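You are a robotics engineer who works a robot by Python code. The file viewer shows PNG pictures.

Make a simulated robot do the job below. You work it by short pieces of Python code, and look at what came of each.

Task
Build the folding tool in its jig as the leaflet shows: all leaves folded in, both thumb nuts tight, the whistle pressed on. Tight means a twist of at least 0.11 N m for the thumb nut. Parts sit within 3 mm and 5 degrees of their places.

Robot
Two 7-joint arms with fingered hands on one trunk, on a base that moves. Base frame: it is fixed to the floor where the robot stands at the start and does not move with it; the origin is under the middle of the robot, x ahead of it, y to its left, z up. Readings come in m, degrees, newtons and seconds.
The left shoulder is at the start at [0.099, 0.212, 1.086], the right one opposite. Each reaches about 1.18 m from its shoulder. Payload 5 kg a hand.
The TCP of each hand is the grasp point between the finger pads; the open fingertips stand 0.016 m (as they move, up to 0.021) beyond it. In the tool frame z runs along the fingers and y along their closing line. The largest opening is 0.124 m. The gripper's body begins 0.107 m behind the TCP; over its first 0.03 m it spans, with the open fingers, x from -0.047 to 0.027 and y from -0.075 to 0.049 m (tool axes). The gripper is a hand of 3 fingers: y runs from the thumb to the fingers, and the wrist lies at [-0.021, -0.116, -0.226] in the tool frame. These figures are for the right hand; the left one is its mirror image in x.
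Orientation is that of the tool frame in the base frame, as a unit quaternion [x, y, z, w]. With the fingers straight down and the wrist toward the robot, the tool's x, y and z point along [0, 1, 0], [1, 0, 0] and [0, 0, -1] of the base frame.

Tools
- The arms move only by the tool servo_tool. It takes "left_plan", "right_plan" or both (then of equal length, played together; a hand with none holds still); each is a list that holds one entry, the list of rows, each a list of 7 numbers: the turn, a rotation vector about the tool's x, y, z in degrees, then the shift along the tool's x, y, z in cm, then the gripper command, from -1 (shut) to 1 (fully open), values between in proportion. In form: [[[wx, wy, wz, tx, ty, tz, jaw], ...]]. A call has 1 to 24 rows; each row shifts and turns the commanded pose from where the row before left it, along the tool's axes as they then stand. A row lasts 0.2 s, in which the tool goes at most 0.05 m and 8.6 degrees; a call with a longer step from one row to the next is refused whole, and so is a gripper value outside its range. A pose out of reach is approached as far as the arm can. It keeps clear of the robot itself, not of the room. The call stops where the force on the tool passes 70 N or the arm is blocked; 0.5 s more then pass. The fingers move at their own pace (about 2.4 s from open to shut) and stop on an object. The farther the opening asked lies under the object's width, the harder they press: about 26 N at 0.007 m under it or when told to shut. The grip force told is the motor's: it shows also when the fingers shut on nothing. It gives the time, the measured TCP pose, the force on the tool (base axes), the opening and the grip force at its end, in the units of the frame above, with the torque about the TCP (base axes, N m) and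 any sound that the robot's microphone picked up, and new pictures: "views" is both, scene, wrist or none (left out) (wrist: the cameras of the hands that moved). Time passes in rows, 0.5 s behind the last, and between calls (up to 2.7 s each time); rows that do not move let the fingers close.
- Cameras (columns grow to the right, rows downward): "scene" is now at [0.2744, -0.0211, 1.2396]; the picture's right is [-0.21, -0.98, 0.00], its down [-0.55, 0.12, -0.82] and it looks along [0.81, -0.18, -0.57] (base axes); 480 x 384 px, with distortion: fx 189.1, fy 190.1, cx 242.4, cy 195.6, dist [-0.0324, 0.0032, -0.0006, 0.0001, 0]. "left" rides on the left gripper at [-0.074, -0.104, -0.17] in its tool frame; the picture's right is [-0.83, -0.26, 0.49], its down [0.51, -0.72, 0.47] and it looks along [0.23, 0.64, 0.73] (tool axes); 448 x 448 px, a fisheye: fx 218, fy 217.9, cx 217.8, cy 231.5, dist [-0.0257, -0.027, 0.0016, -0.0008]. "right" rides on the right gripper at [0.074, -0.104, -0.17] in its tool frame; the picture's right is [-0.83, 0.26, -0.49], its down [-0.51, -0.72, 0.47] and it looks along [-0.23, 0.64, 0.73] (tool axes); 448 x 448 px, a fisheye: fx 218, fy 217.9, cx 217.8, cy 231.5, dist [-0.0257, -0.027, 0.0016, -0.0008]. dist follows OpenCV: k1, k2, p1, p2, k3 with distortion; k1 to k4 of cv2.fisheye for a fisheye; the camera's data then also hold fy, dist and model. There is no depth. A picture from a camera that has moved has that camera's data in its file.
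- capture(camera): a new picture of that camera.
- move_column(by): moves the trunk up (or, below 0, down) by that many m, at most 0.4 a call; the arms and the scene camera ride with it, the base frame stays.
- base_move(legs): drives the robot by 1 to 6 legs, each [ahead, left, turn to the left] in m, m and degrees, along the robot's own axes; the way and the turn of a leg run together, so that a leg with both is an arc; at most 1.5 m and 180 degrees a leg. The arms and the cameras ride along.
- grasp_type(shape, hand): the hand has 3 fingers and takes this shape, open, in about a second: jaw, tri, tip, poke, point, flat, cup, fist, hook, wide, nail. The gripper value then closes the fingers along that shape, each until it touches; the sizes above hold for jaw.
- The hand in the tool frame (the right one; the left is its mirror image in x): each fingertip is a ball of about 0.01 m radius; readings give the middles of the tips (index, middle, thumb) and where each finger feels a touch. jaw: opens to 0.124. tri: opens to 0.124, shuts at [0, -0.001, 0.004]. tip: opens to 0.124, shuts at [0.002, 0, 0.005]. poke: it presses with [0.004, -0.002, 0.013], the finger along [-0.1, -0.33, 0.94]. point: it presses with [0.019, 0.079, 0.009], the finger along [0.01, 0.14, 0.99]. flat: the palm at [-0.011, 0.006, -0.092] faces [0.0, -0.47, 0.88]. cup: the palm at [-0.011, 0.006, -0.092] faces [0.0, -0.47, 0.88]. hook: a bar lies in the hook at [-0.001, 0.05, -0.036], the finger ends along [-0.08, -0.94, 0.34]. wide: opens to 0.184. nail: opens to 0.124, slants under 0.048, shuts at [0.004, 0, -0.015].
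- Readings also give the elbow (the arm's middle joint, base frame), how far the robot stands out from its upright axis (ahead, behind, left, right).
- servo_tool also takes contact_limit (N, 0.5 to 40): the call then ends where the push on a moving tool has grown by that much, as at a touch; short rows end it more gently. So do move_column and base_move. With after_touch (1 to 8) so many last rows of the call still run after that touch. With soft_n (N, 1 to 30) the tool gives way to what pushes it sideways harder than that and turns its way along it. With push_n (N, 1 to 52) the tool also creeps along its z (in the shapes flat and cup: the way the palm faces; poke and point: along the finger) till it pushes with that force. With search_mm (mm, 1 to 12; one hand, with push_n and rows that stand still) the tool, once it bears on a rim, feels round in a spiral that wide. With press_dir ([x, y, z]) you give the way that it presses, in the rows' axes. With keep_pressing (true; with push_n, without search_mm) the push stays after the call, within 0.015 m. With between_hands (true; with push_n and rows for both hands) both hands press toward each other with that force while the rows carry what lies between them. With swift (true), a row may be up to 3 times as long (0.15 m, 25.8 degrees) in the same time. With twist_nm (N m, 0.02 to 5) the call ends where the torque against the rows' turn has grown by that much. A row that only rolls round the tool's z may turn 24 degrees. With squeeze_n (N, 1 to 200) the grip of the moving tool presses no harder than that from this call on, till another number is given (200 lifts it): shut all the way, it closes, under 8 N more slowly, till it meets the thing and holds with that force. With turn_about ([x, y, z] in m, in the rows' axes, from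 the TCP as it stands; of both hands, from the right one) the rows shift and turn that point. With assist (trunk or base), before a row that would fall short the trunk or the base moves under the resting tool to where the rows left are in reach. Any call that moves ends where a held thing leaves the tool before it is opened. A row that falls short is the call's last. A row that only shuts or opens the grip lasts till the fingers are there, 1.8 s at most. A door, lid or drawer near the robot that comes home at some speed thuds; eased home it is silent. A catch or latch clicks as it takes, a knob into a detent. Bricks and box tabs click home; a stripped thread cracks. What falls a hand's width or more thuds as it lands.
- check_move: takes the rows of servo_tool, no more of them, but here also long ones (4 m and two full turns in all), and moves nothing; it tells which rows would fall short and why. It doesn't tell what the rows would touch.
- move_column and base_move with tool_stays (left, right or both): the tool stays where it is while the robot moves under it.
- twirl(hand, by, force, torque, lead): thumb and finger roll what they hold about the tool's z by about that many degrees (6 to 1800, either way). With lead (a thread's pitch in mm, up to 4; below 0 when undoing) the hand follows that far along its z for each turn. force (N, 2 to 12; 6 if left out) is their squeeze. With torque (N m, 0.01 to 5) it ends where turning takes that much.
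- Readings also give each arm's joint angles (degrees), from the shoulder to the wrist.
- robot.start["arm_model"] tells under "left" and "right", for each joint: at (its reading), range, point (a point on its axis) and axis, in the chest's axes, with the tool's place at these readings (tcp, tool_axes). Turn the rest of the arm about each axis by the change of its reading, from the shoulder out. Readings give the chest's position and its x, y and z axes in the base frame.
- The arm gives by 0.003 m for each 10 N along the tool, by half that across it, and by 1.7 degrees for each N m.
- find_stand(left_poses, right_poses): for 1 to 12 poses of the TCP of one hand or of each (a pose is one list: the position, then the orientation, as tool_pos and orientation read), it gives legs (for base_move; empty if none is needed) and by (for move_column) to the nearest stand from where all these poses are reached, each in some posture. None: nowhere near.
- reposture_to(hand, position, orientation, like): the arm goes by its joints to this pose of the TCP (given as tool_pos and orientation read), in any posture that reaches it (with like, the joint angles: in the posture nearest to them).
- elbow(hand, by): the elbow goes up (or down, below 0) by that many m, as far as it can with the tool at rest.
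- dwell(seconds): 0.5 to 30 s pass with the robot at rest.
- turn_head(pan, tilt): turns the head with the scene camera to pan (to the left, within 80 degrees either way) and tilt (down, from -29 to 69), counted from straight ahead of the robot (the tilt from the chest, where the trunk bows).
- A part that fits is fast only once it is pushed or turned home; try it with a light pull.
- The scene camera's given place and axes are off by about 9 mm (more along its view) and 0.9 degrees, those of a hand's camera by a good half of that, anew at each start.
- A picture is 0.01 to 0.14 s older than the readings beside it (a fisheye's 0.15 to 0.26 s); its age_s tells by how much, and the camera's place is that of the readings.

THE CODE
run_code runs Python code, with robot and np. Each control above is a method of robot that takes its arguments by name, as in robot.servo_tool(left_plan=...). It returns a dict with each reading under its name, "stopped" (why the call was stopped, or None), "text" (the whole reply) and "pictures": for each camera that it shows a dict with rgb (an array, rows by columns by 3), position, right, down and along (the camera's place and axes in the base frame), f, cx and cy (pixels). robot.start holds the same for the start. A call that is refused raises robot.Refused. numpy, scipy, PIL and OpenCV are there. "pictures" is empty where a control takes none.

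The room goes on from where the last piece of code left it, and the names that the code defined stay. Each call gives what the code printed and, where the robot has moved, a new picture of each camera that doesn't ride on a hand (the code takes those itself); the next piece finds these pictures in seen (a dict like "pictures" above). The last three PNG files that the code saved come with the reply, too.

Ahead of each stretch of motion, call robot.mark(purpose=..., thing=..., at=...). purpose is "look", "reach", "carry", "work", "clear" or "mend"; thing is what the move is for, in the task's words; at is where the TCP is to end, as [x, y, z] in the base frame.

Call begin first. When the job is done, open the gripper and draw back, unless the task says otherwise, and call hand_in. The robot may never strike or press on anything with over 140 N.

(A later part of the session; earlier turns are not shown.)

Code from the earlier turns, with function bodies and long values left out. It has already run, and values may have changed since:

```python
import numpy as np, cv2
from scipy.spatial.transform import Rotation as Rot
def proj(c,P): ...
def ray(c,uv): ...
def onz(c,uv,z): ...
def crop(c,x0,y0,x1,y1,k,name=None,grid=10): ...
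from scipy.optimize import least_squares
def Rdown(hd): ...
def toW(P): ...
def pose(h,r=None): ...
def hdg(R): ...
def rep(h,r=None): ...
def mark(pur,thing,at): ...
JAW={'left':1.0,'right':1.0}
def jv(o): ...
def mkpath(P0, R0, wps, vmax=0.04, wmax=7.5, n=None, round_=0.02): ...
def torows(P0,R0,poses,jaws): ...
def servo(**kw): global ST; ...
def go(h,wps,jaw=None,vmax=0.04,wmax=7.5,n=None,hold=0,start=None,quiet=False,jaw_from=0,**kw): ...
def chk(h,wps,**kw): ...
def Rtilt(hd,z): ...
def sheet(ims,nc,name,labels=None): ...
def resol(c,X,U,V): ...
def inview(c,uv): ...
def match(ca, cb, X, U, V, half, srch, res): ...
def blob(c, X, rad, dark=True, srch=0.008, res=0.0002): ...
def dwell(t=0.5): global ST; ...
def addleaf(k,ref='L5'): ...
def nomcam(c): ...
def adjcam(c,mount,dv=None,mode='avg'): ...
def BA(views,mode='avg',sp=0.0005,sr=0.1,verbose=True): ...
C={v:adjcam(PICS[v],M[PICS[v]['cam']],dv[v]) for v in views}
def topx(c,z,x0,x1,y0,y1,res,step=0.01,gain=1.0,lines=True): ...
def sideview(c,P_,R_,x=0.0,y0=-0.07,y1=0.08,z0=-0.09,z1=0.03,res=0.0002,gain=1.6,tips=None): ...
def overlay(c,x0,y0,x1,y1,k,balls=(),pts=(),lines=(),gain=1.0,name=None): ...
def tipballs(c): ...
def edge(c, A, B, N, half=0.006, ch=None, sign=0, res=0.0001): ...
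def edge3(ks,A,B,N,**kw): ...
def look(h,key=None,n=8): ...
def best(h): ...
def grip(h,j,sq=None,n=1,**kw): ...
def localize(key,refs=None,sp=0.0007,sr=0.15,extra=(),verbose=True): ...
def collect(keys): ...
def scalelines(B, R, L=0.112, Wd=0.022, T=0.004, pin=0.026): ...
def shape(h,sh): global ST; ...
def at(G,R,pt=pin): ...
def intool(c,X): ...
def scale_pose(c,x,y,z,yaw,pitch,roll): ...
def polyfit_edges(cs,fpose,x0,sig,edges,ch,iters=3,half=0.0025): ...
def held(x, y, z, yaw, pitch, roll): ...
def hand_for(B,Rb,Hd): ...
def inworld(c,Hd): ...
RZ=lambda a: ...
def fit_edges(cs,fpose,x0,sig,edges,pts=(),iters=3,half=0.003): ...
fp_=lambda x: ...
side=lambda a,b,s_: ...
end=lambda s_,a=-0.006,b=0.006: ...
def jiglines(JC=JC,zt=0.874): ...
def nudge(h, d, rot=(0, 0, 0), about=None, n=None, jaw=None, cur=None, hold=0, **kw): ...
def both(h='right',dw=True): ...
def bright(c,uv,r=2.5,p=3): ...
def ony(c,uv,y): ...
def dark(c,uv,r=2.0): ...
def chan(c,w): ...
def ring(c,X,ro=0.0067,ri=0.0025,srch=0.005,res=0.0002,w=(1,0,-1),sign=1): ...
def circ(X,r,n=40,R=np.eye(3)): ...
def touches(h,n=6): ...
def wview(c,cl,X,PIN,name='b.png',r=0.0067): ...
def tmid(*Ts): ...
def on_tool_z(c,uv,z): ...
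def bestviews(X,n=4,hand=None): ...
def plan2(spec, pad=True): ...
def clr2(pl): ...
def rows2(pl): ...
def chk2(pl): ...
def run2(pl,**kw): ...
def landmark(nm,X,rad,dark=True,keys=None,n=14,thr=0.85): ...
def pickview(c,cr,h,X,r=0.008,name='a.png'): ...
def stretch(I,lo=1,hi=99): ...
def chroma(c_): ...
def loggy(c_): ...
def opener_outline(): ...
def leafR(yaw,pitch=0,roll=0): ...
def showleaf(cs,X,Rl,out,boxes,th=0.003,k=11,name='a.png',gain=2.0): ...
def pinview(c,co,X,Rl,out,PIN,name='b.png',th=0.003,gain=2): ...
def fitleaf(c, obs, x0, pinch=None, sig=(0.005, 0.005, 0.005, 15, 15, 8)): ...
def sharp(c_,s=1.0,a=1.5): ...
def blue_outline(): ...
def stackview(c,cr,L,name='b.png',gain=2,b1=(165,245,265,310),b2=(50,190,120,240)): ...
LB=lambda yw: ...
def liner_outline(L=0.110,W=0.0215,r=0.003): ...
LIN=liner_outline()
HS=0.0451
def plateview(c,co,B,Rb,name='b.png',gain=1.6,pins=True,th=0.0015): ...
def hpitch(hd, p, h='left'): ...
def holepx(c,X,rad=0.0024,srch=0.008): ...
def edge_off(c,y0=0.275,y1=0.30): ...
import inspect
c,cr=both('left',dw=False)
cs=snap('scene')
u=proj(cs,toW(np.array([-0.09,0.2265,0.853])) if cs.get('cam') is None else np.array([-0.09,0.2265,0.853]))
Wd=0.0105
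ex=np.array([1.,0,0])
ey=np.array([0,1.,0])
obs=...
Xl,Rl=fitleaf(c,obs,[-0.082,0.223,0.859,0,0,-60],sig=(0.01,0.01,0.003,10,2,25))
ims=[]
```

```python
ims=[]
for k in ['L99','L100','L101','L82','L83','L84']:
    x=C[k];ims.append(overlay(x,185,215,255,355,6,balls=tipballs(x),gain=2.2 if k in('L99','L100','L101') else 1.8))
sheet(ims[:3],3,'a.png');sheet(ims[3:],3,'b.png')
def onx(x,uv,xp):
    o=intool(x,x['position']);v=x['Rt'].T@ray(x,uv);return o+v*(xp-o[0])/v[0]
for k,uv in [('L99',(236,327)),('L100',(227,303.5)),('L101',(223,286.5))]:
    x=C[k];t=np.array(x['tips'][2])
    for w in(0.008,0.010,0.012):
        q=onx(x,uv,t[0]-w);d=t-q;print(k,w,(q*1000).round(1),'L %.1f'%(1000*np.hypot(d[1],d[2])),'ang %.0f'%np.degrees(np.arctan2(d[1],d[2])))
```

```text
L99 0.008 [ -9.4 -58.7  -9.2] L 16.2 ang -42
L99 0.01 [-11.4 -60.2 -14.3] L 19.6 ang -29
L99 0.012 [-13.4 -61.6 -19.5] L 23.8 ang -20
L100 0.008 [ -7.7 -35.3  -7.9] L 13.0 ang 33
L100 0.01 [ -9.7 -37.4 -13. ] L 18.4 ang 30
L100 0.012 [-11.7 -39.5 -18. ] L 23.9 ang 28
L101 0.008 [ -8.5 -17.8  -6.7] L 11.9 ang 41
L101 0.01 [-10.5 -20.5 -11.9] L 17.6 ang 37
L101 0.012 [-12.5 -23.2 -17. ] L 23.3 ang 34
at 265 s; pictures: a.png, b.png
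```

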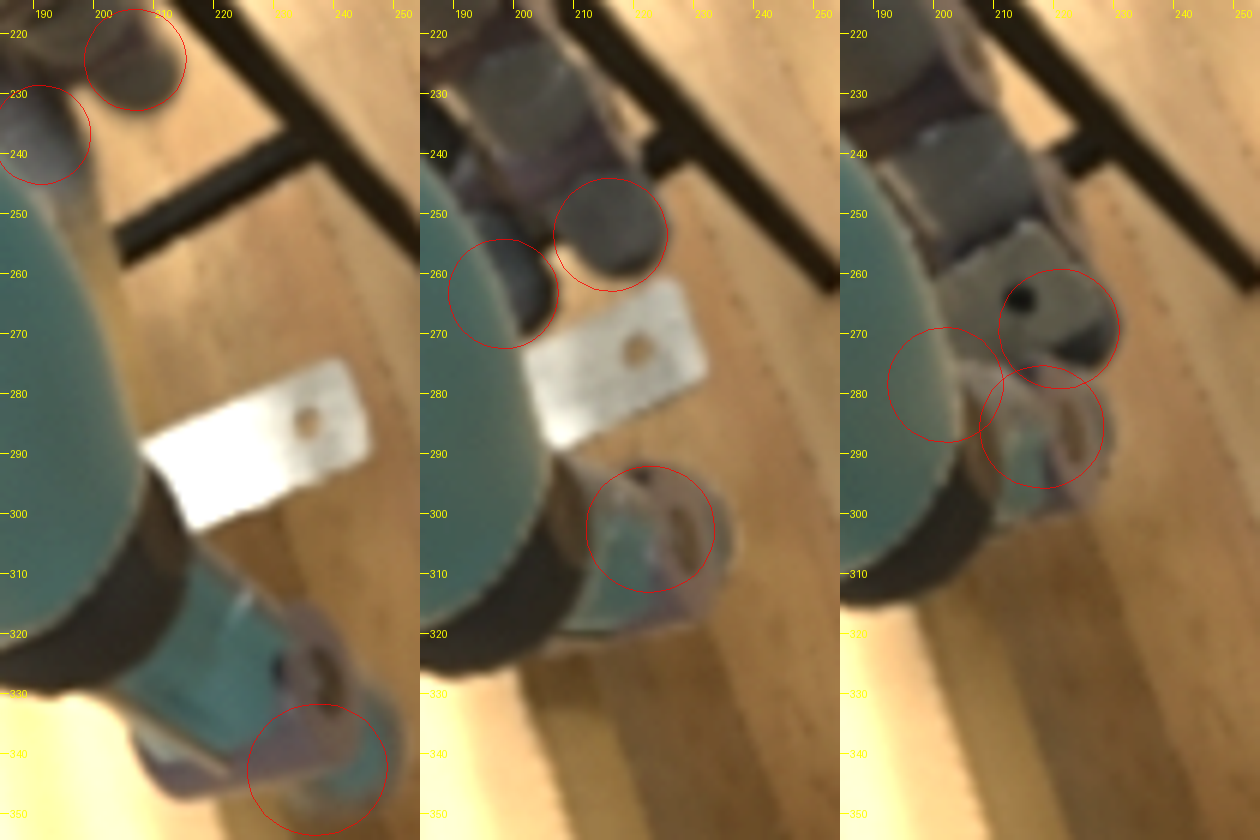

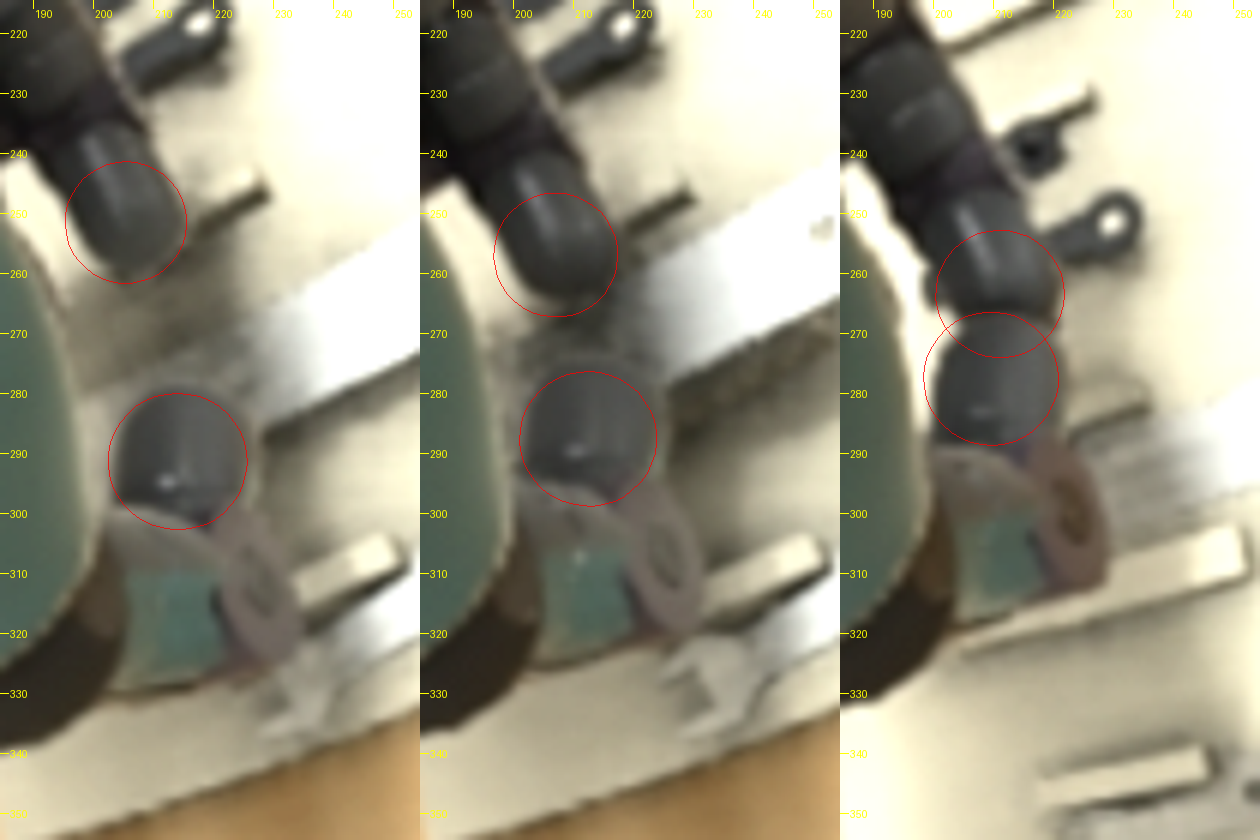

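```python
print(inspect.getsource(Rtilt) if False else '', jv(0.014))
def Rcr(hd,pitch=0,roll=4):
    # jaw cradle: heading hd, plate pitch about the closing axis (tool +x end down), hand rolled so the V is even
    return Rdown(hd)@Rot.from_euler('y',-pitch,degrees=True).as_matrix()@Rot.from_euler('x',-roll,degrees=True).as_matrix()
print(Rcr(-90,20,4).round(3))
P0,R0=pose('left')
wp=[(P0+[0,-0.0073,-0.003],Rcr(-92.6,0,4))]
poses=[(P0,R0)]*2+mkpath(P0,R0,wp,0.04,7.5,4)
print([ (p[0]*1000).round(1).tolist() for p in poses])
```

```text
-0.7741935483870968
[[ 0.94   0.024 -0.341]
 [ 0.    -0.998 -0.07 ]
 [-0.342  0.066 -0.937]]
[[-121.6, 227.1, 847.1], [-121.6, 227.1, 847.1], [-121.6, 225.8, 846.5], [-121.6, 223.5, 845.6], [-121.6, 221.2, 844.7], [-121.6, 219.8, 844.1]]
at 265 s; pictures: none, as the robot has not moved
```

```python
mark('mend','steel liner',poses[-1][0])
JAW['left']=jv(0.014)
r=servo(left_plan=[torows(P0,R0,poses,[JAW['left']]*len(poses))]);rep('left')
c,cr=both('left')
ims=[overlay(c,120,230,260,340,7,balls=tipballs(c),gain=1.6),overlay(cr,0,185,70,245,13,gain=1.3)]
sheet(ims,2,'a.png')
```

```text
left t 267.0 P [-0.1218  0.2219  0.8445] hd -92.7 z [-0.001 -0.069 -0.998] F [ 0.1  0.4 -0.4] M [-0.002 -0.022  0.02 ] open 0.0131 g 0.2 q [68.6, 68.5, -53.6, 120.1, 102.7, -61.9, -55.0] stop None
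touch None tips [[-0.0093, 0.018, 0.0056], [0.0, -0.0178, 0.0039]] open 0.0131 meanF [ 0.  -0.   0.1]
L103 no landmarks, tcp [-0.1199  0.2203  0.8459]
R103 leaf pts 19 rms 0.13 {'jsR': [-0.1, -0.0], 'l2n': [0.1, -0.1]} d [0.26 0.52 0.2 ] [-0.05  0.02  0.02] tcp [-0.002  -0.2291  0.9115]
at 268 s; pictures: scene, a.png
```

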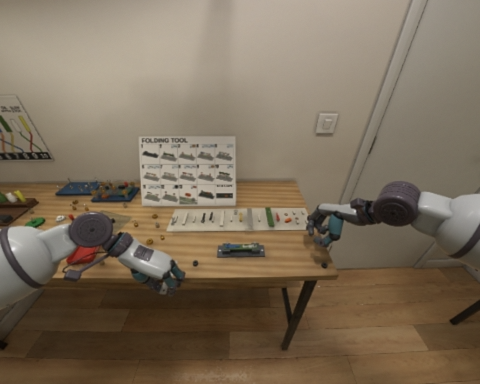

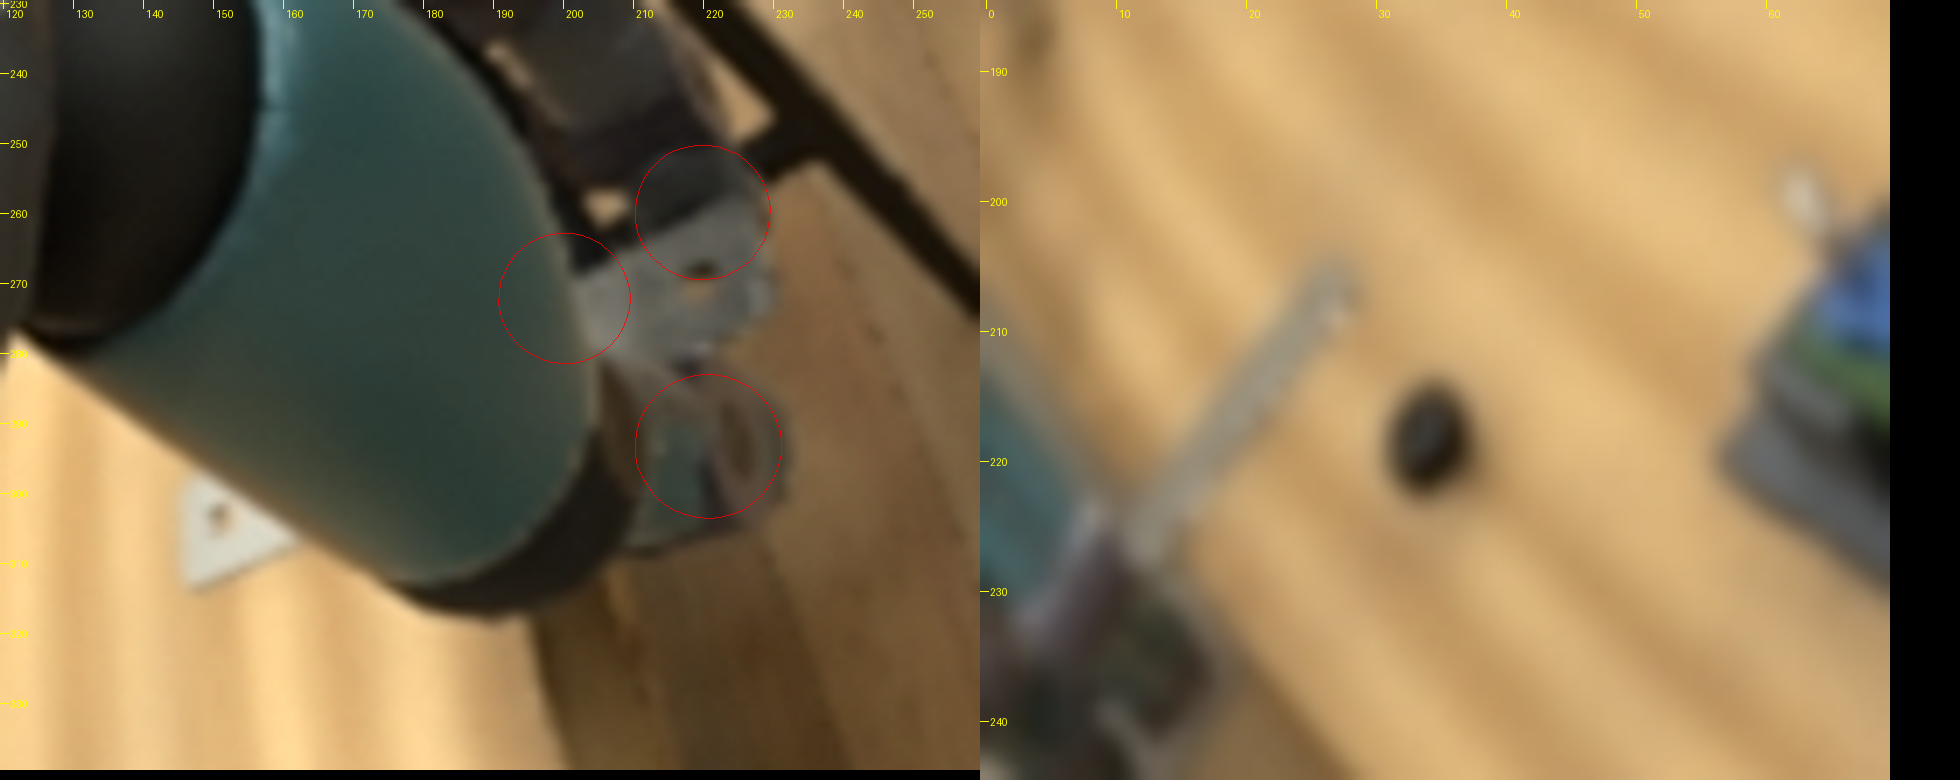

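```python
crop(np.clip(c['rgb']*1.8,0,255).astype(np.uint8),195,248,245,298,18,'a.png',grid=5)
crop(c,138,288,173,318,24,'b.png',grid=5)
for uv in[(219.3,269.5),(150.8,303.5)]:
    X=onz(c,uv,0.8509);print(X,(intool(c,X)*1000).round(1))
print(edge_off(c))
```

```text
[-0.1294  0.2197  0.8509] [-9.4  1.3 -4.9]
[-0.0374  0.2142  0.8509] [82.8  2.9 -4.4]
(np.float64(-0.00029999999999998257), np.float32(13.87985))
at 268 s; pictures: a.png, b.png
```

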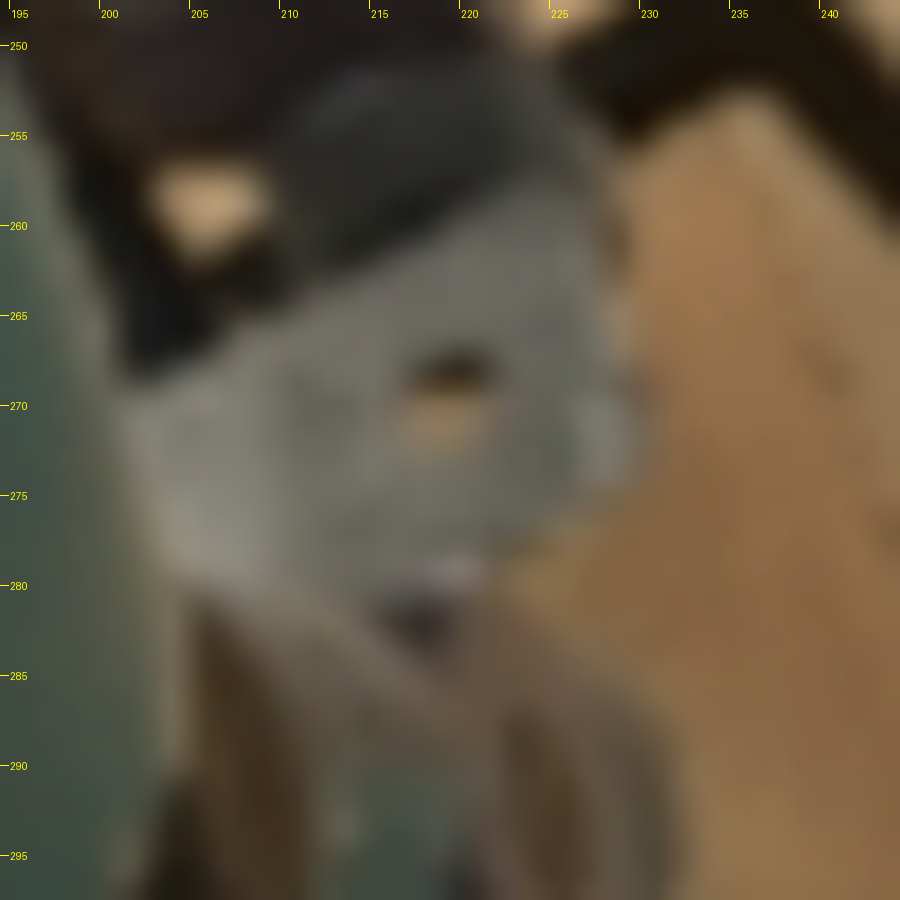

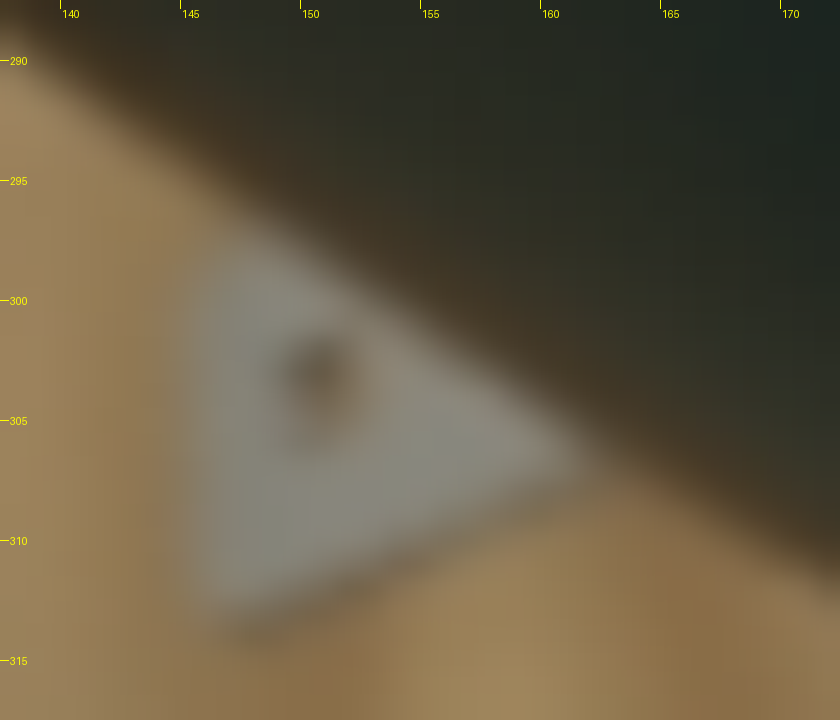

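```python
TZ=0.8497
KC=np.array([0,0.001,-0.003])
def crpose(E,hd,s,phi):
    R=Rcr(hd,phi,4);K=np.array(E)-R[:,0]*s;return K-R@KC,R
def phi_for(s,clr=0.003):
    for ph in np.arange(5,50,0.1):
        p=np.radians(ph)
        if (s-0.021)*np.sin(p)-0.019*np.cos(p)>=clr: return ph
for s in(0.0915,0.08,0.07,0.06,0.057): print(s,phi_for(s))
P0,R0=pose('left');bias=P0-c['tcp'];print('bias',bias)
E0=np.array([-0.0285,0.214,TZ])
wp=[crpose(E0,-93,0.0915,9),crpose(E0+[0.002,0,0],-93,0.0915,18),crpose([0.088,0.216,TZ],-90,0.0915,18),crpose([0.097,0.216,TZ],-90,0.057,phi_for(0.057))]
for p,R in wp: print(p.round(4),R[:,2].round(2))
chk('left',[(p+bias,R) for p,R in wp])
```

```text
0.0915 17.499999999999957
0.08 20.699999999999946
0.07 24.49999999999993
0.06 29.99999999999991
0.057 32.0999999999999
bias [-0.002   0.0017 -0.0015]
[-0.1192  0.2195  0.861 ] [-0.16 -0.06 -0.99]
[-0.1143  0.2194  0.8751] [-0.31 -0.05 -0.95]
[0.     0.2168 0.8751] [-0.31 -0.07 -0.95]
[0.0471 0.2168 0.8774] [-0.53 -0.07 -0.85]
10 every row is in reach
left fingertips at the last pose, as now bent (base frame): [[0.736, 0.192, 0.877], [0.756, 0.186, 0.863], [0.756, 0.222, 0.871]]
at 268 s; pictures: scene
```

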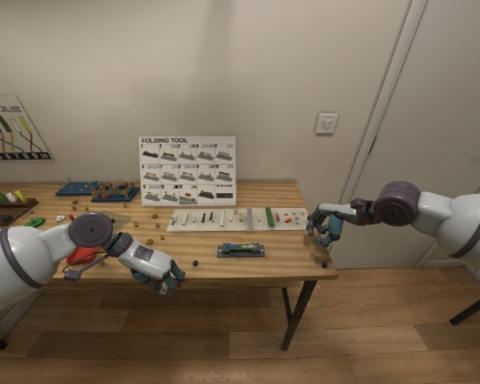

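```python
mark('carry','steel liner',wp[2][0])
r=go('left',[(p+bias,R) for p,R in wp[:3]],vmax=0.018,wmax=3.5)
c,cr=both('left')
u=proj(cr,c['tcp']).astype(int);x0=max(0,u[0]-35)
ims=[overlay(c,120,230,260,340,7,balls=tipballs(c),gain=1.4),overlay(cr,x0,u[1]-40,x0+75,u[1]+25,13,gain=1.3)]
sheet(ims,2,'a.png')
```

```text
left t 270.8 P [-0.0013  0.2162  0.8725] hd -88.9 z [-0.316 -0.071 -0.946] F [-0.2 -0.1 -0.2] M [ 0.006  0.013 -0.01 ] open 0.0131 g 0.0 q [80.8, 50.5, -54.7, 92.2, 110.5, -84.6, -49.9] stop None
   err mm [ 0.6 -2.3 -1. ] deg [-0.15  0.44 -0.15] rows 14
touch None tips [[-0.0093, 0.018, 0.0056], [0.0, -0.0178, 0.0039]] open 0.0131 meanF [ 0.1 -0.  -0.2]
L104 leaf pts 1 rms 0.14 {'jsL': [-0.4, 0.7], 'nutL': [0.1, -0.3]} d [ 1.56 -0.28  0.08] [ 0.12 -0.02  0.19] tcp [-0.0006  0.2158  0.8728]
R104 leaf pts 19 rms 0.13 {'jsR': [-0.1, -0.1], 'l2n': [0.1, -0.1], 'l2f': [0.3, 0.2]} d [0.26 0.39 0.16] [-0.08  0.03  0.01] tcp [-0.002  -0.2292  0.9115]
at 271 s; pictures: scene, a.png
```

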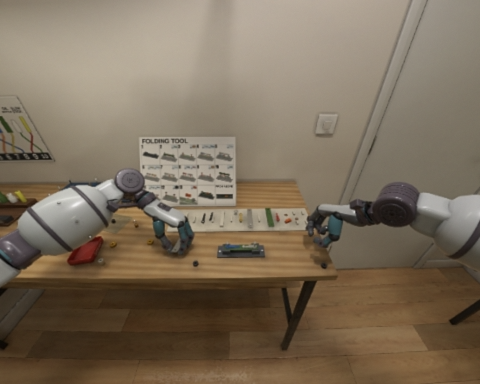

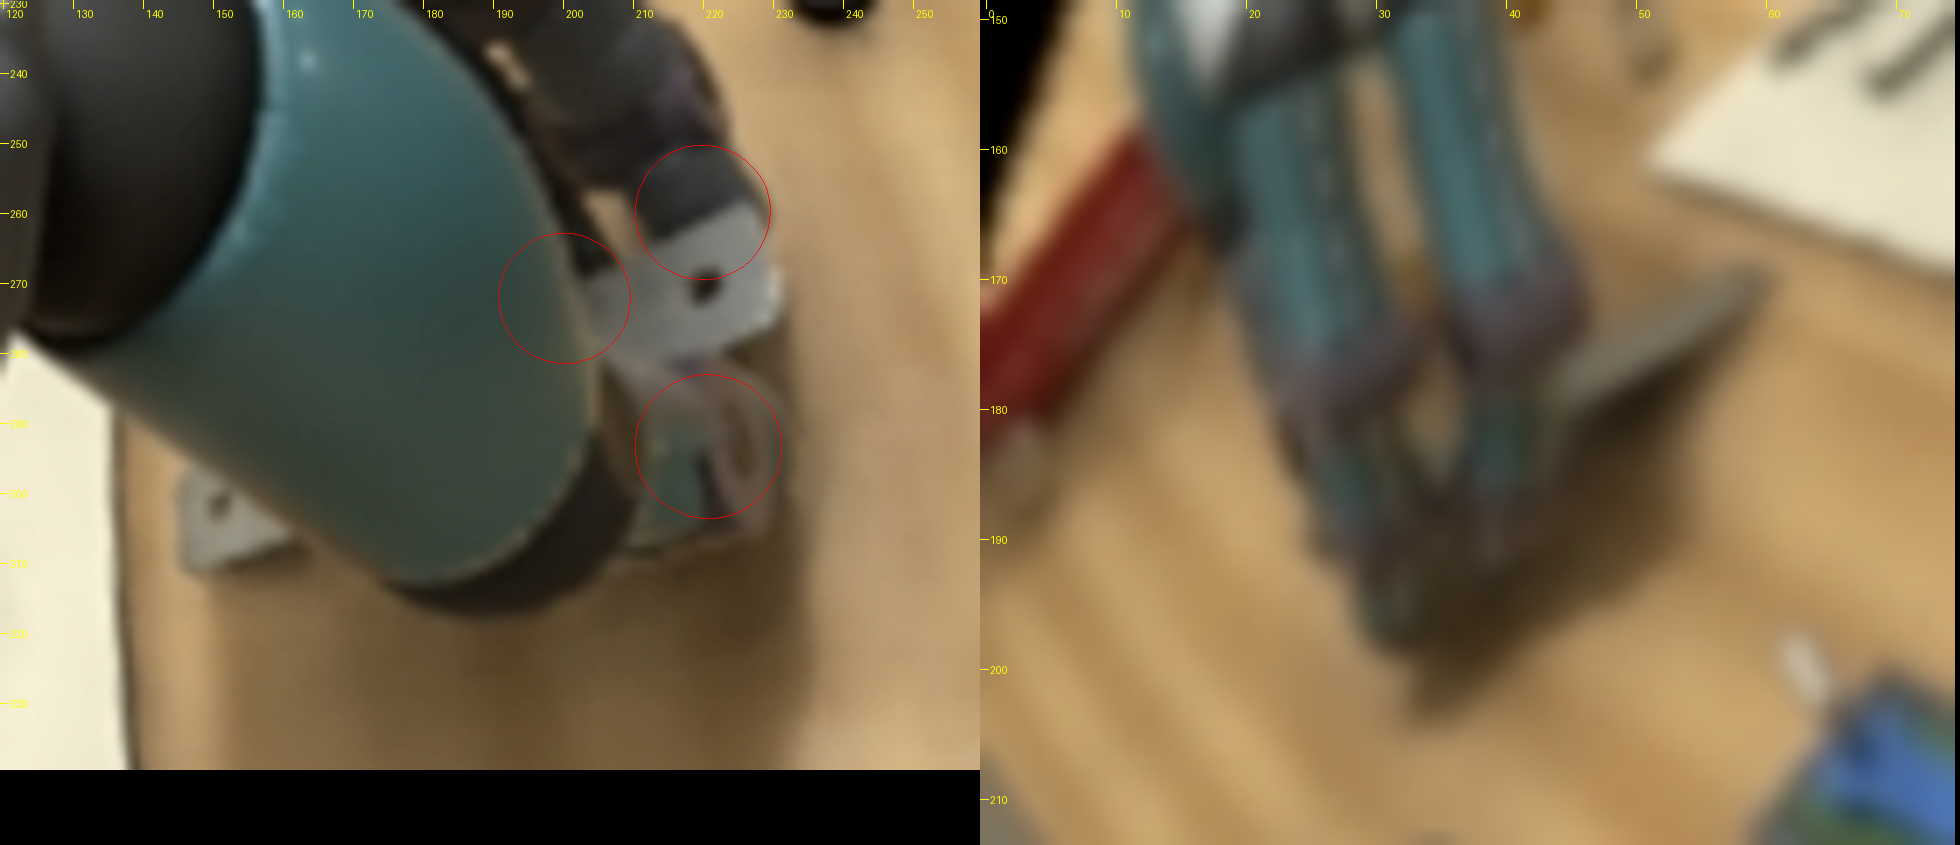

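```python
def crfit(c,obs,x0=(0.036,0.001,-0.003,0,0,0),sig=(0.01,0.0015,0.003,4,6,8),extra=None):
    # plate pose in the tool frame (centre, yaw, pitch, roll); plate x along tool x
    x0=np.array(x0,float);sig=np.array(sig,float)
    def W(x): return c['tcp']+c['Rt']@x[:3],c['Rt']@leafR(*x[3:6])@np.diag([1,-1,-1])
    def f(x):
        X,Rl=W(x);o=[]
        for cc,m,uv,sg in obs:
            if isinstance(m,tuple):
                a,b=proj(cc,[X+Rl@m[0],X+Rl@(np.array(m[0])+0.002*np.array(m[1]))]);t=(b-a)/np.linalg.norm(b-a);o.append((t[0]*(uv[1]-a[1])-t[1]*(uv[0]-a[0]))/sg)
            else: o+=list((proj(cc,X+Rl@np.array(m))-uv)/sg)
        if extra: o+=list(extra(X,Rl))
        return np.r_[o,(x-x0)/sig]
    r_=least_squares(f,x0,x_scale=sig);sd=np.sqrt(np.diag(np.linalg.inv(r_.jac.T@r_.jac)));k=np.array([1e3]*3+[1]*3)
    print('in tool',(r_.x*k).round(1),'sd',(sd*k).round(1),'res',r_.fun[:-6].round(1));return W(r_.x)
obs=[(c,(-HS,0,0),np.array([220.2,270.3]),0.3),(c,(HS,0,0),np.array([150.7,301.6]),0.3),(c,(np.array([0.055,0,0]),ey),(145.3,304),0.3)]
Xl,Rl=crfit(c,obs,extra=lambda X,Rl:[((X+Rl@[0.055,0.008,0])[2]-0.8507)/0.0005,((X+Rl@[0.055,-0.008,0])[2]-0.8507)/0.0005])
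print('E',Xl+Rl@[0.055,0,0],'pitch',np.degrees(np.arcsin(-Rl[2,0])),'yaw',np.degrees(np.arctan2(Rl[1,0],Rl[0,0])))
print('mat edge',[onz(c,uv,0.8548).round(4) for uv in[(135,290),(136,315),(137.5,338)]])
showleaf([c,cr],Xl,Rl,LIN,[(130,245,240,325),(15,155,75,205)],th=0.0012,k=9,gain=1.3)
print(robot.start['arm_model']['left'].keys() if isinstance(robot.start['arm_model']['left'],dict) else robot.start['arm_model']['left'])
```

```text
Traceback (most recent call last):
  File "code170", line 17, in <module>
    Xl,Rl=crfit(c,obs,extra=lambda X,Rl:[((X+Rl@[0.055,0.008,0])[2]-0.8507)/0.0005,((X+Rl@[0.055,-0.008,0])[2]-0.8507)/0.0005])
          ~~~~~^^^^^^^^^^^^^^^^^^^^^^^^^^^^^^^^^^^^^^^^^^^^^^^^^^^^^^^^^^^^^^^^^^^^^^^^^^^^^^^^^^^^^^^^^^^^^^^^^^^^^^^^^^^^^^^^
  File "code170", line 14, in crfit
    r_=least_squares(f,x0,x_scale=sig);sd=np.sqrt(np.diag(np.linalg.inv(r_.jac.T@r_.jac)));k=np.array([1e3]*3+[1]*3)
  File "code170", line 10, in f
    a,b=proj(cc,[X+Rl@m[0],X+Rl@(np.array(m[0])+0.002*np.array(m[1]))]);t=(b-a)/np.linalg.norm(b-a);o.append((t[0]*(uv[1]-a[1])-t[1]*(uv[0]-a[0]))/sg)
                   ~~^~~~~
ValueError: matmul: Input operand 1 does not have enough dimensions (has 0, gufunc core with signature (n?,k),(k,m?)->(n?,m?) requires 1)
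at 271 s; pictures: none, as the robot has not moved
```

```python
HA=np.array([-HS,0,0]);HB=np.array([HS,0,0])
obs=[(c,HA,np.array([220.2,270.3]),0.3),(c,HB,np.array([150.7,301.6]),0.3),(c,(np.array([0.055,0,0]),ey),(145.3,304),0.3)]
Xl,Rl=crfit(c,obs,extra=lambda X,Rl:[((X+Rl@[0.055,0.008,0])[2]-0.8507)/0.0005,((X+Rl@[0.055,-0.008,0])[2]-0.8507)/0.0005])
print('E',Xl+Rl@[0.055,0,0],'pitch',np.degrees(np.arcsin(-Rl[2,0])),'yaw',np.degrees(np.arctan2(Rl[1,0],Rl[0,0])))
print('mat edge',[onz(c,uv,0.8548).round(4) for uv in[(135,290),(136,315),(137.5,338)]])
showleaf([c,cr],Xl,Rl,LIN,[(130,245,240,325),(15,155,75,205)],th=0.0012,k=9,gain=1.3)
am=robot.start['arm_model']['left'];print({k:(v if k!='joints' else [j['range'] for j in v]) for k,v in am.items()} if isinstance(am,dict) else am)
```

```text
in tool [35.5  2.4 -4.9  2.1  1.4  4.2] sd [0.4 0.5 0.8 0.5 0.7 2.5] res [-0.2  0.1  1.2  0.1 -0.9 -0.   0.2]
E [0.0874 0.2119 0.8508] pitch 16.64481030144134 yaw -2.039296921717803
mat edge [array([0.0984, 0.1916, 0.8548]), array([0.0979, 0.2254, 0.8548]), array([0.0977, 0.2538, 0.8548])]
{'at': [112.26, 51.19, -29.48, 113.63, 67.61, -115.17, 41.09], 'range': [[-66.0, 170.0], [-23.0, 147.0], [-147.0, 147.0], [2.0, 144.0], [-164.0, 164.0], [-115.0, 115.0], [-172.0, 172.0]], 'point': [[0.02, 0.1279, 0.0], [0.02, 0.2117, 0.0], [0.1032, 0.3236, 0.0341], [0.2984, 0.5734, 0.1477], [0.2882, 0.5106, 0.2789], [0.2253, 0.3319, 0.5119], [0.278, 0.3319, 0.496]], 'axis': [[0.0, -1.0, 0.0], [-0.3788, 0.0, 0.9255], [-0.58, -0.7793, -0.2374], [0.8142, -0.5456, -0.1985], [0.2094, 0.5949, -0.776], [-0.1904, -0.7536, -0.6291], [-0.9571, 0.0, 0.2897]], 'slides': [False, False, False, False, False, False, False], 'tcp': [0.4519, 0.3106, 0.3981], 'tool_axes': [[0.0, 1.0, 0.0], [0.8074, 0.0, 0.59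], [0.59, 0.0, -0.8074]]}
at 271 s; pictures: a.png
```

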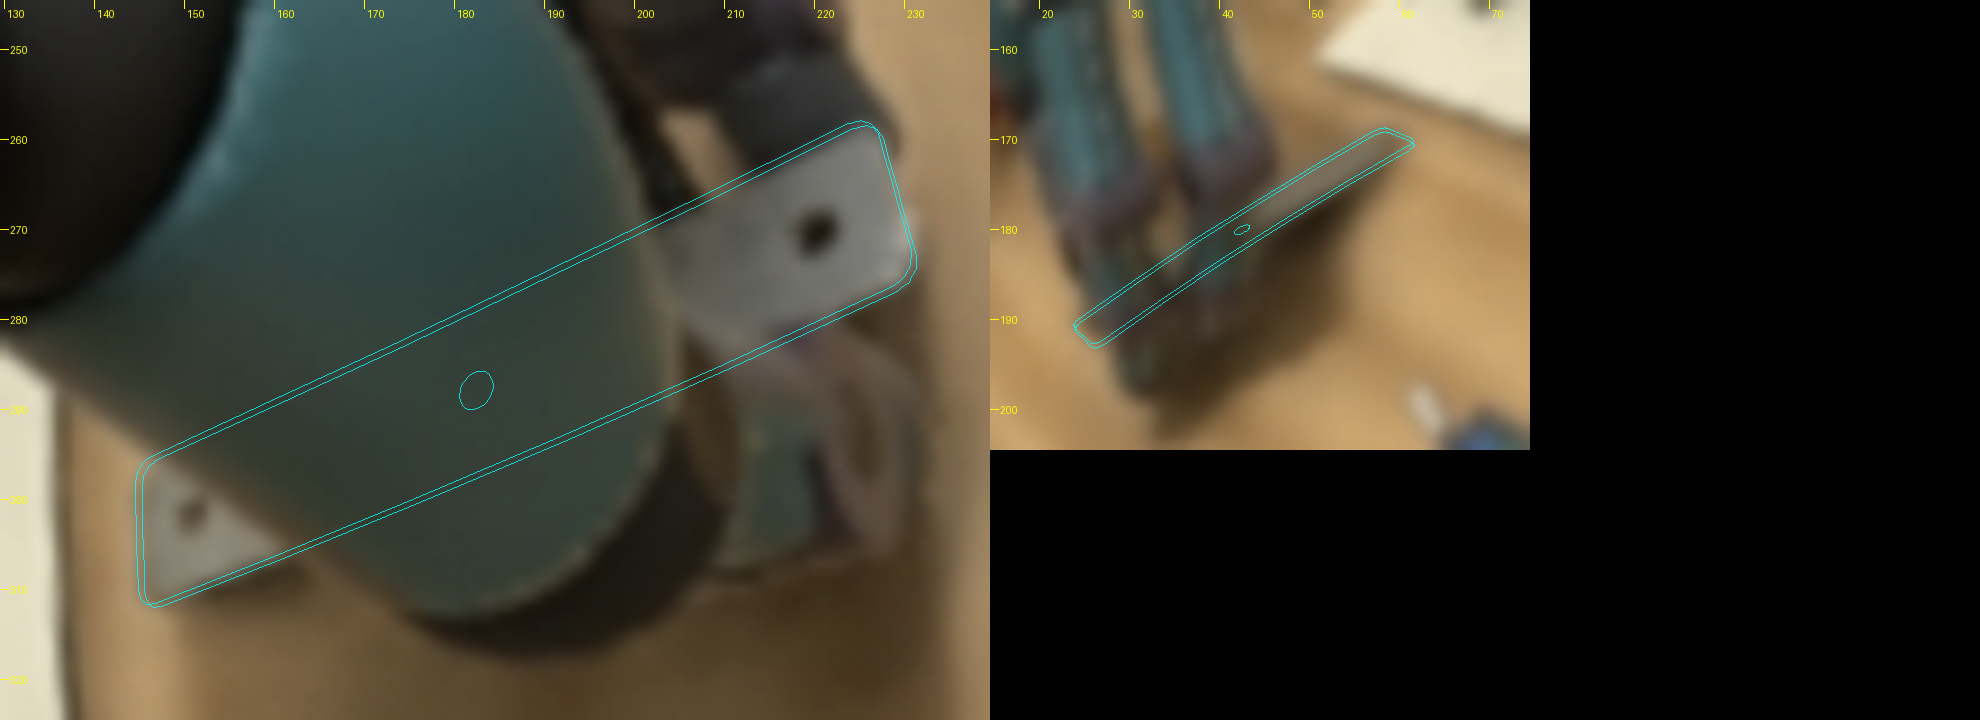

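```python
KC=np.array([0,0.0012,-0.003])
P0,R0=pose('left');bias=P0-c['tcp'];print('bias',bias)
E1=np.array([0.097,0.2125,TZ])
wp=[crpose(E1,-88.5,s,phi_for(s,0.0035)) for s in(0.090,0.08,0.07,0.062,0.0565)]
for p,R in wp: print(p.round(4),R[:,2].round(2))
mark('carry','steel liner',wp[-1][0])
r=go('left',[(p+bias,R) for p,R in wp],vmax=0.007,wmax=2.5)
c,cr=both('left')
u=proj(cr,c['tcp']).astype(int);x0=max(0,u[0]-35)
ims=[overlay(c,150,220,290,330,7,balls=tipballs(c),gain=1.2),overlay(cr,x0,u[1]-35,x0+75,u[1]+30,13,gain=1.3)]
sheet(ims,2,'a.png')
```

```text
bias [-0.0007  0.0004 -0.    ]
[0.0105 0.2112 0.8749] [-0.31 -0.08 -0.95]
[0.0213 0.2115 0.8756] [-0.36 -0.08 -0.93]
[0.0323 0.2118 0.8766] [-0.42 -0.08 -0.9 ]
[0.0415 0.212  0.8775] [-0.49 -0.08 -0.87]
[0.048  0.2122 0.8781] [-0.54 -0.08 -0.83]
left t 273.8 P [0.0472 0.2124 0.878 ] hd -86.2 z [-0.545 -0.09  -0.834] F [ 0.5  0.1 -0.1] M [-0.007  0.019 -0.03 ] open 0.0131 g 0.0 q [86.7, 40.8, -57.5, 72.6, 115.6, -96.3, -47.0] stop None
   err mm [-0.  -0.2 -0. ] deg [-0.29  0.05  0.14] rows 11
touch None tips [[-0.0093, 0.018, 0.0056], [0.0, -0.0178, 0.0039]] open 0.0131 meanF [-0.4 -0.3  0.1]
L105 leaf pts 8 rms 0.08 {'jsL': [-0.2, 0.4], 'nutL': [0.1, -0.2]} d [ 1.07  0.04 -0.29] [0.18 0.   0.21] tcp [0.0474 0.2124 0.8775]
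R105 leaf pts 19 rms 0.13 {'jsR': [-0.1, -0.1], 'l2n': [-0.1, -0.3], 'l2f': [0.3, 0.3]} d [0.23 0.57 0.23] [-0.06  0.04  0.01] tcp [-0.002  -0.229   0.9115]
at 274 s; pictures: scene, a.png
```

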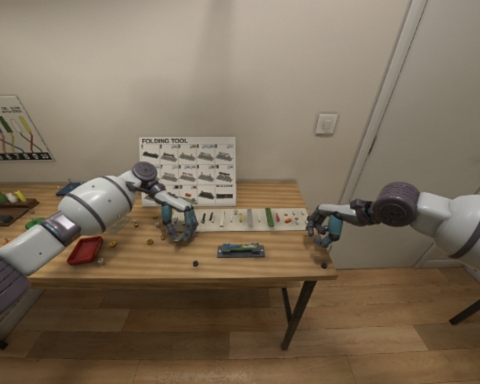

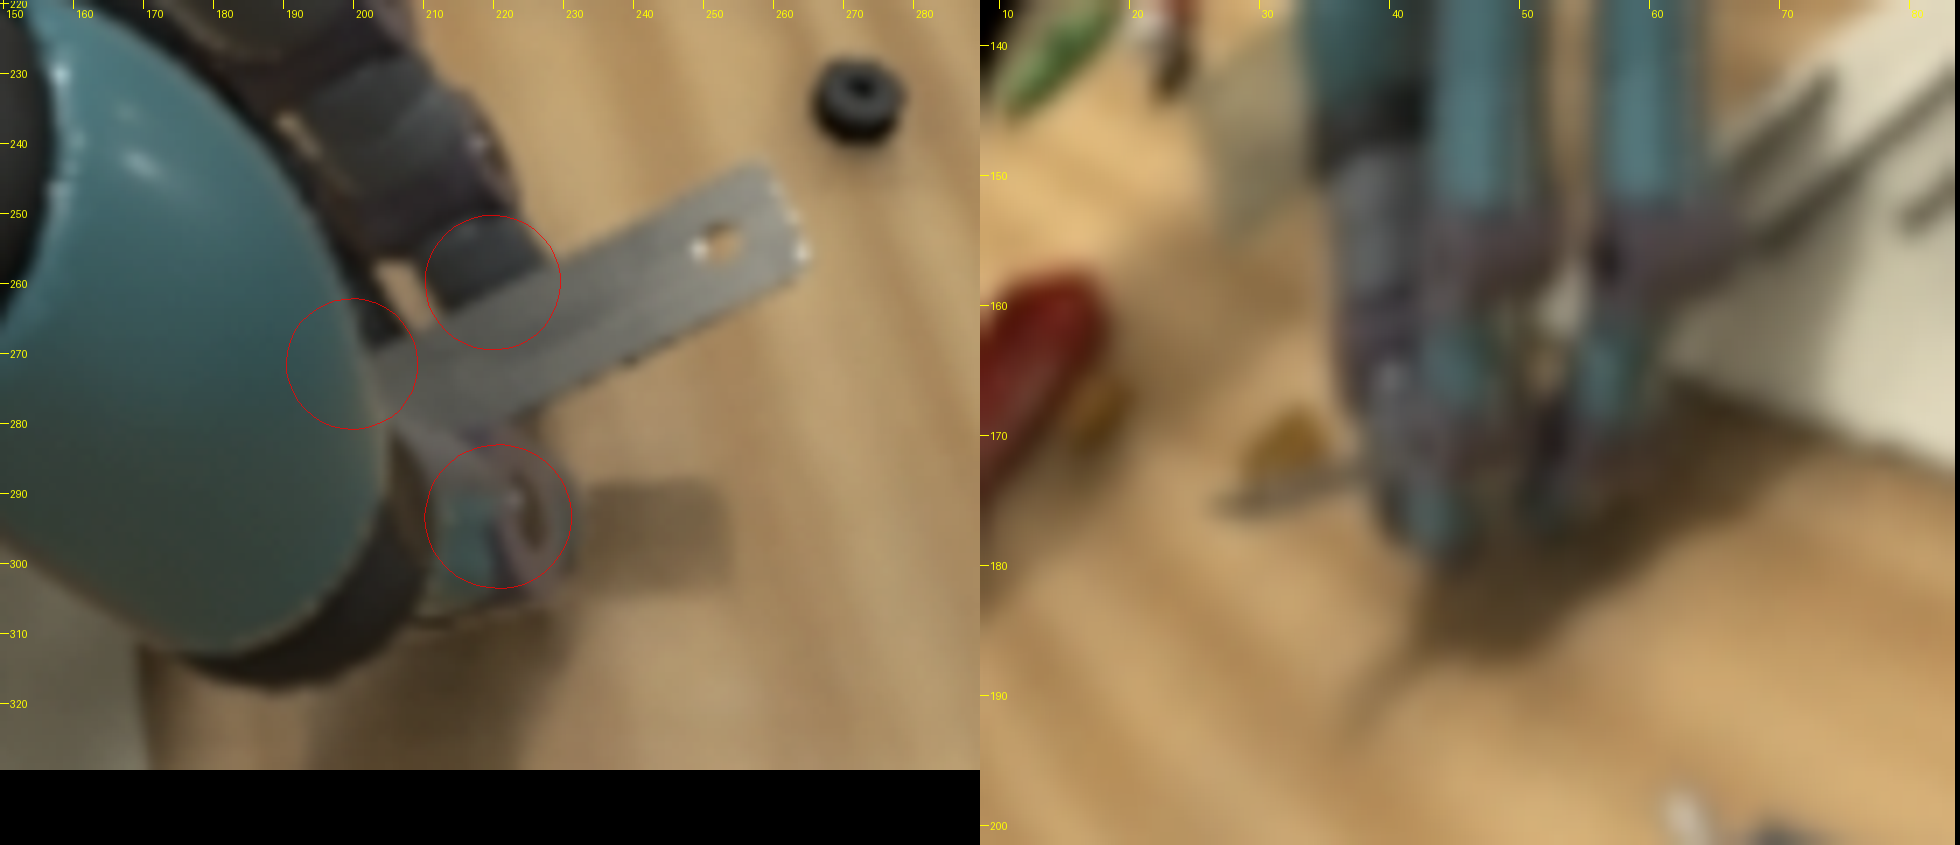

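```python
def platefit(c,X,Rl,segs,half=0.003):
    # refine edge points along model edges: segs = list of (model point a, model point b, outward normal)
    o=[]
    for a,b,nrm in segs:
        a,b,nrm=map(np.array,(a,b,nrm));d,sc=edge(c,X+Rl@a,X+Rl@b,Rl@nrm,half=half);m=(a+b)/2
        uv=proj(c,X+Rl@(m+d*nrm));o.append((c,(m,(b-a)/np.linalg.norm(b-a)),tuple(uv),0.25));print('edge',m,round(d*1000,2),round(float(sc),1),end='; ')
    print();return o
obs=[(c,HA,np.array([252.0,254.3]),0.3),(c,(np.array([-0.055,0,0]),ey),(261.7,250),0.3),(c,(np.array([-0.02,-Wd,0]),ex),(228,257.7),0.3),(c,(np.array([-0.02,Wd,0]),ex),(228,277),0.3),(c,(np.array([-0.05,-Wd,0]),ex),(254,243.5),0.3),(c,(np.array([-0.05,Wd,0]),ex),(260,261),0.3),(c,(np.array([0.01,-Wd,0]),ex),(204,269.3),0.3)]
ext=lambda X,Rl:[((X+Rl@[0.055,0,0])[2]-0.8507)/0.0006,((X+Rl@[0.055,0,0])[0]-0.0977)/0.0008]
Xl,Rl=crfit(c,obs,x0=(0.001,0.001,-0.004,1,0,4),sig=(0.005,0.0015,0.002,4,6,8),extra=ext)
Xl2,Rl2=crfit(c,obs,x0=(0.001,0.001,-0.004,1,0,4),sig=(0.005,0.001,0.001,4,2,8))
print('E',Xl+Rl@[0.055,0,0],'pitch',np.degrees(np.arcsin(-Rl[2,0])),'yaw',np.degrees(np.arctan2(Rl[1,0],Rl[0,0])))
showleaf([c,cr],Xl,Rl,LIN,[(190,230,280,300),(15,150,75,195)],th=0.0002,k=11,gain=1.3)
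```

```text
in tool [ 1.4  0.9 -3.3  1.1  1.4  5.6] sd [0.4 0.8 1.3 1.  1.5 1.5] res [ 0.2  0.7 -0.  -1.3 -0.1  0.2 -0.3  0.7  0.2 -0.4]
in tool [ 1.2  0.7 -3.8  1.8  0.3  6.1] sd [0.3 0.5 0.9 1.2 1.8 1.3] res [ 0.2  0.7  0.1 -1.3 -0.2  0.2 -0.2  0.7]
E [0.0974 0.2122 0.8508] pitch 31.55823722176054 yaw 0.5862941395601089
at 274 s; pictures: a.png
```

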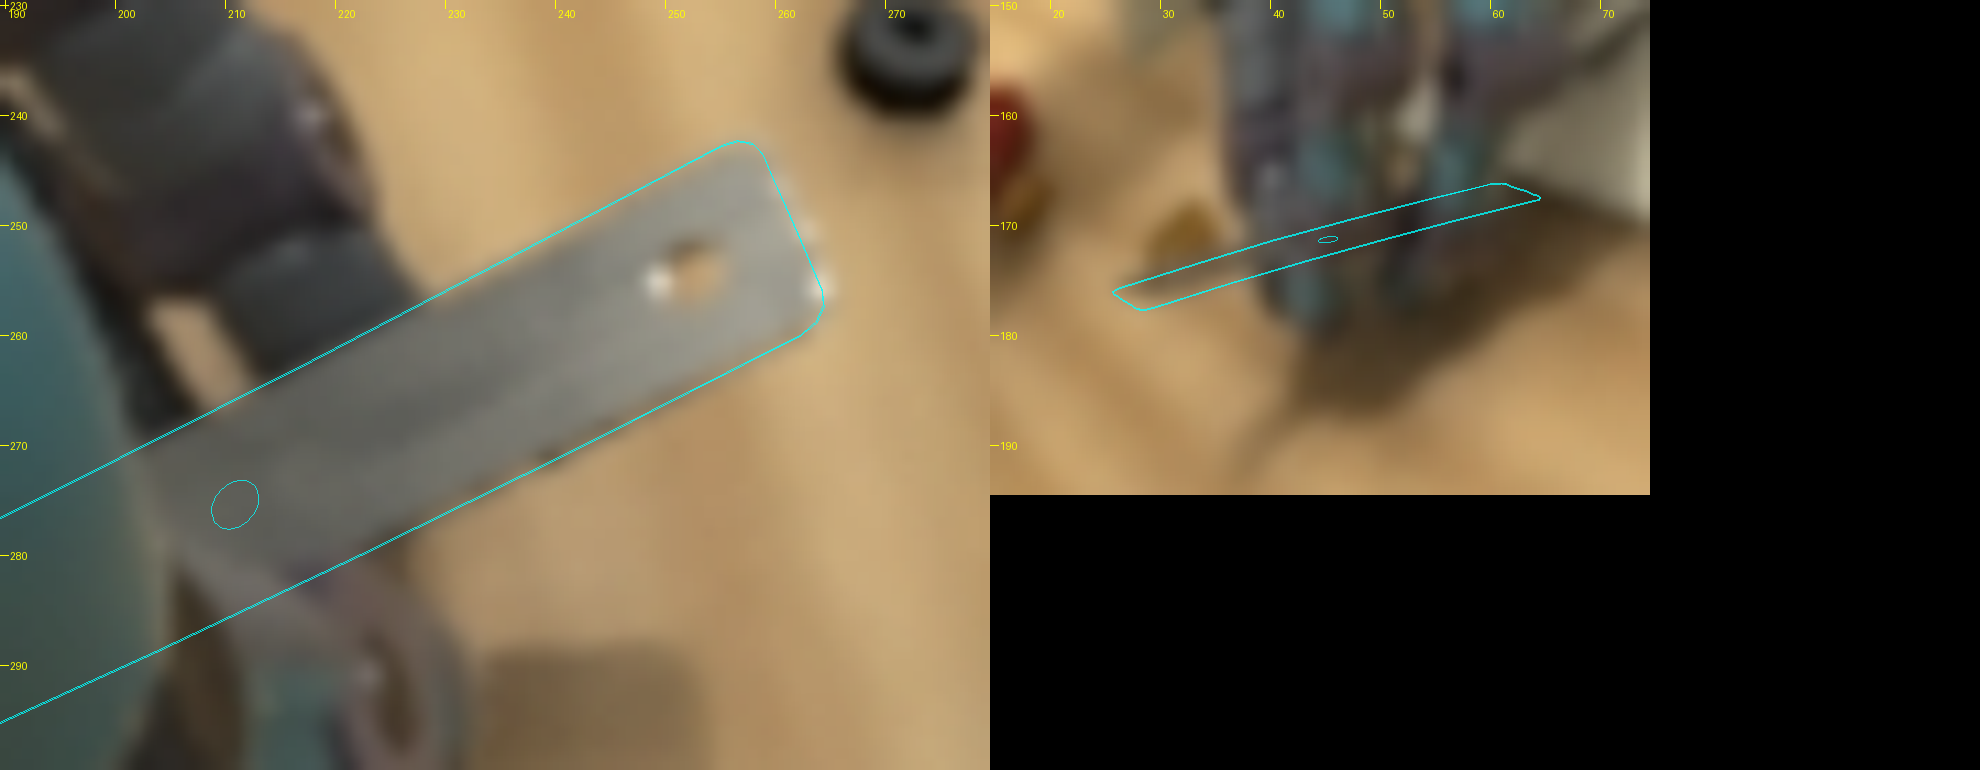

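```python
P0,R0=pose('left')
wp=[(P0+[-0.004,-0.001,0.005],Rcr(-88.5,26)),(np.array([0.035,0.195,0.905]),Rcr(-80,0))]
mark('carry','steel liner',wp[-1][0])
r=go('left',wp,vmax=0.01,wmax=5)
c,cr=both('left')
u=proj(cr,c['tcp']).astype(int);x0=max(0,u[0]-35)
ims=[overlay(c,150,220,290,330,7,balls=tipballs(c),gain=1.2),overlay(cr,x0,u[1]-35,x0+75,u[1]+30,13,gain=1.3)]
sheet(ims,2,'a.png')
```

```text
left t 276.6 P [0.0356 0.1948 0.9044] hd -80.1 z [ 0.012 -0.063 -0.998] F [-0.5 -0.7 -0.7] M [-0.002 -0.022  0.   ] open 0.0131 g 0.0 q [81.2, 54.9, -53.7, 103.7, 97.8, -67.7, -42.5] stop None
   err mm [ 0.6 -0.2 -0.6] deg [ 0.32  0.03 -0.1 ] rows 9
touch None tips [[-0.0093, 0.018, 0.0056], [0.0, -0.0178, 0.0039]] open 0.0131 meanF [ 0.1 -0.5 -0.7]
L106 leaf pts 6 rms 0.1 {'jsL': [0.2, 0.2], 'nutL': [-0.2, -0.2]} d [ 1.89 -0.13  0.52] [ 0.16 -0.04  0.15] tcp [0.037  0.1942 0.905 ]
R106 leaf pts 19 rms 0.13 {'jsR': [-0.1, -0.0], 'l2n': [-0.1, -0.2], 'l2f': [0.3, 0.2]} d [0.19 0.53 0.21] [-0.07  0.04  0.01] tcp [-0.002  -0.2291  0.9115]
at 277 s; pictures: scene, a.png
```

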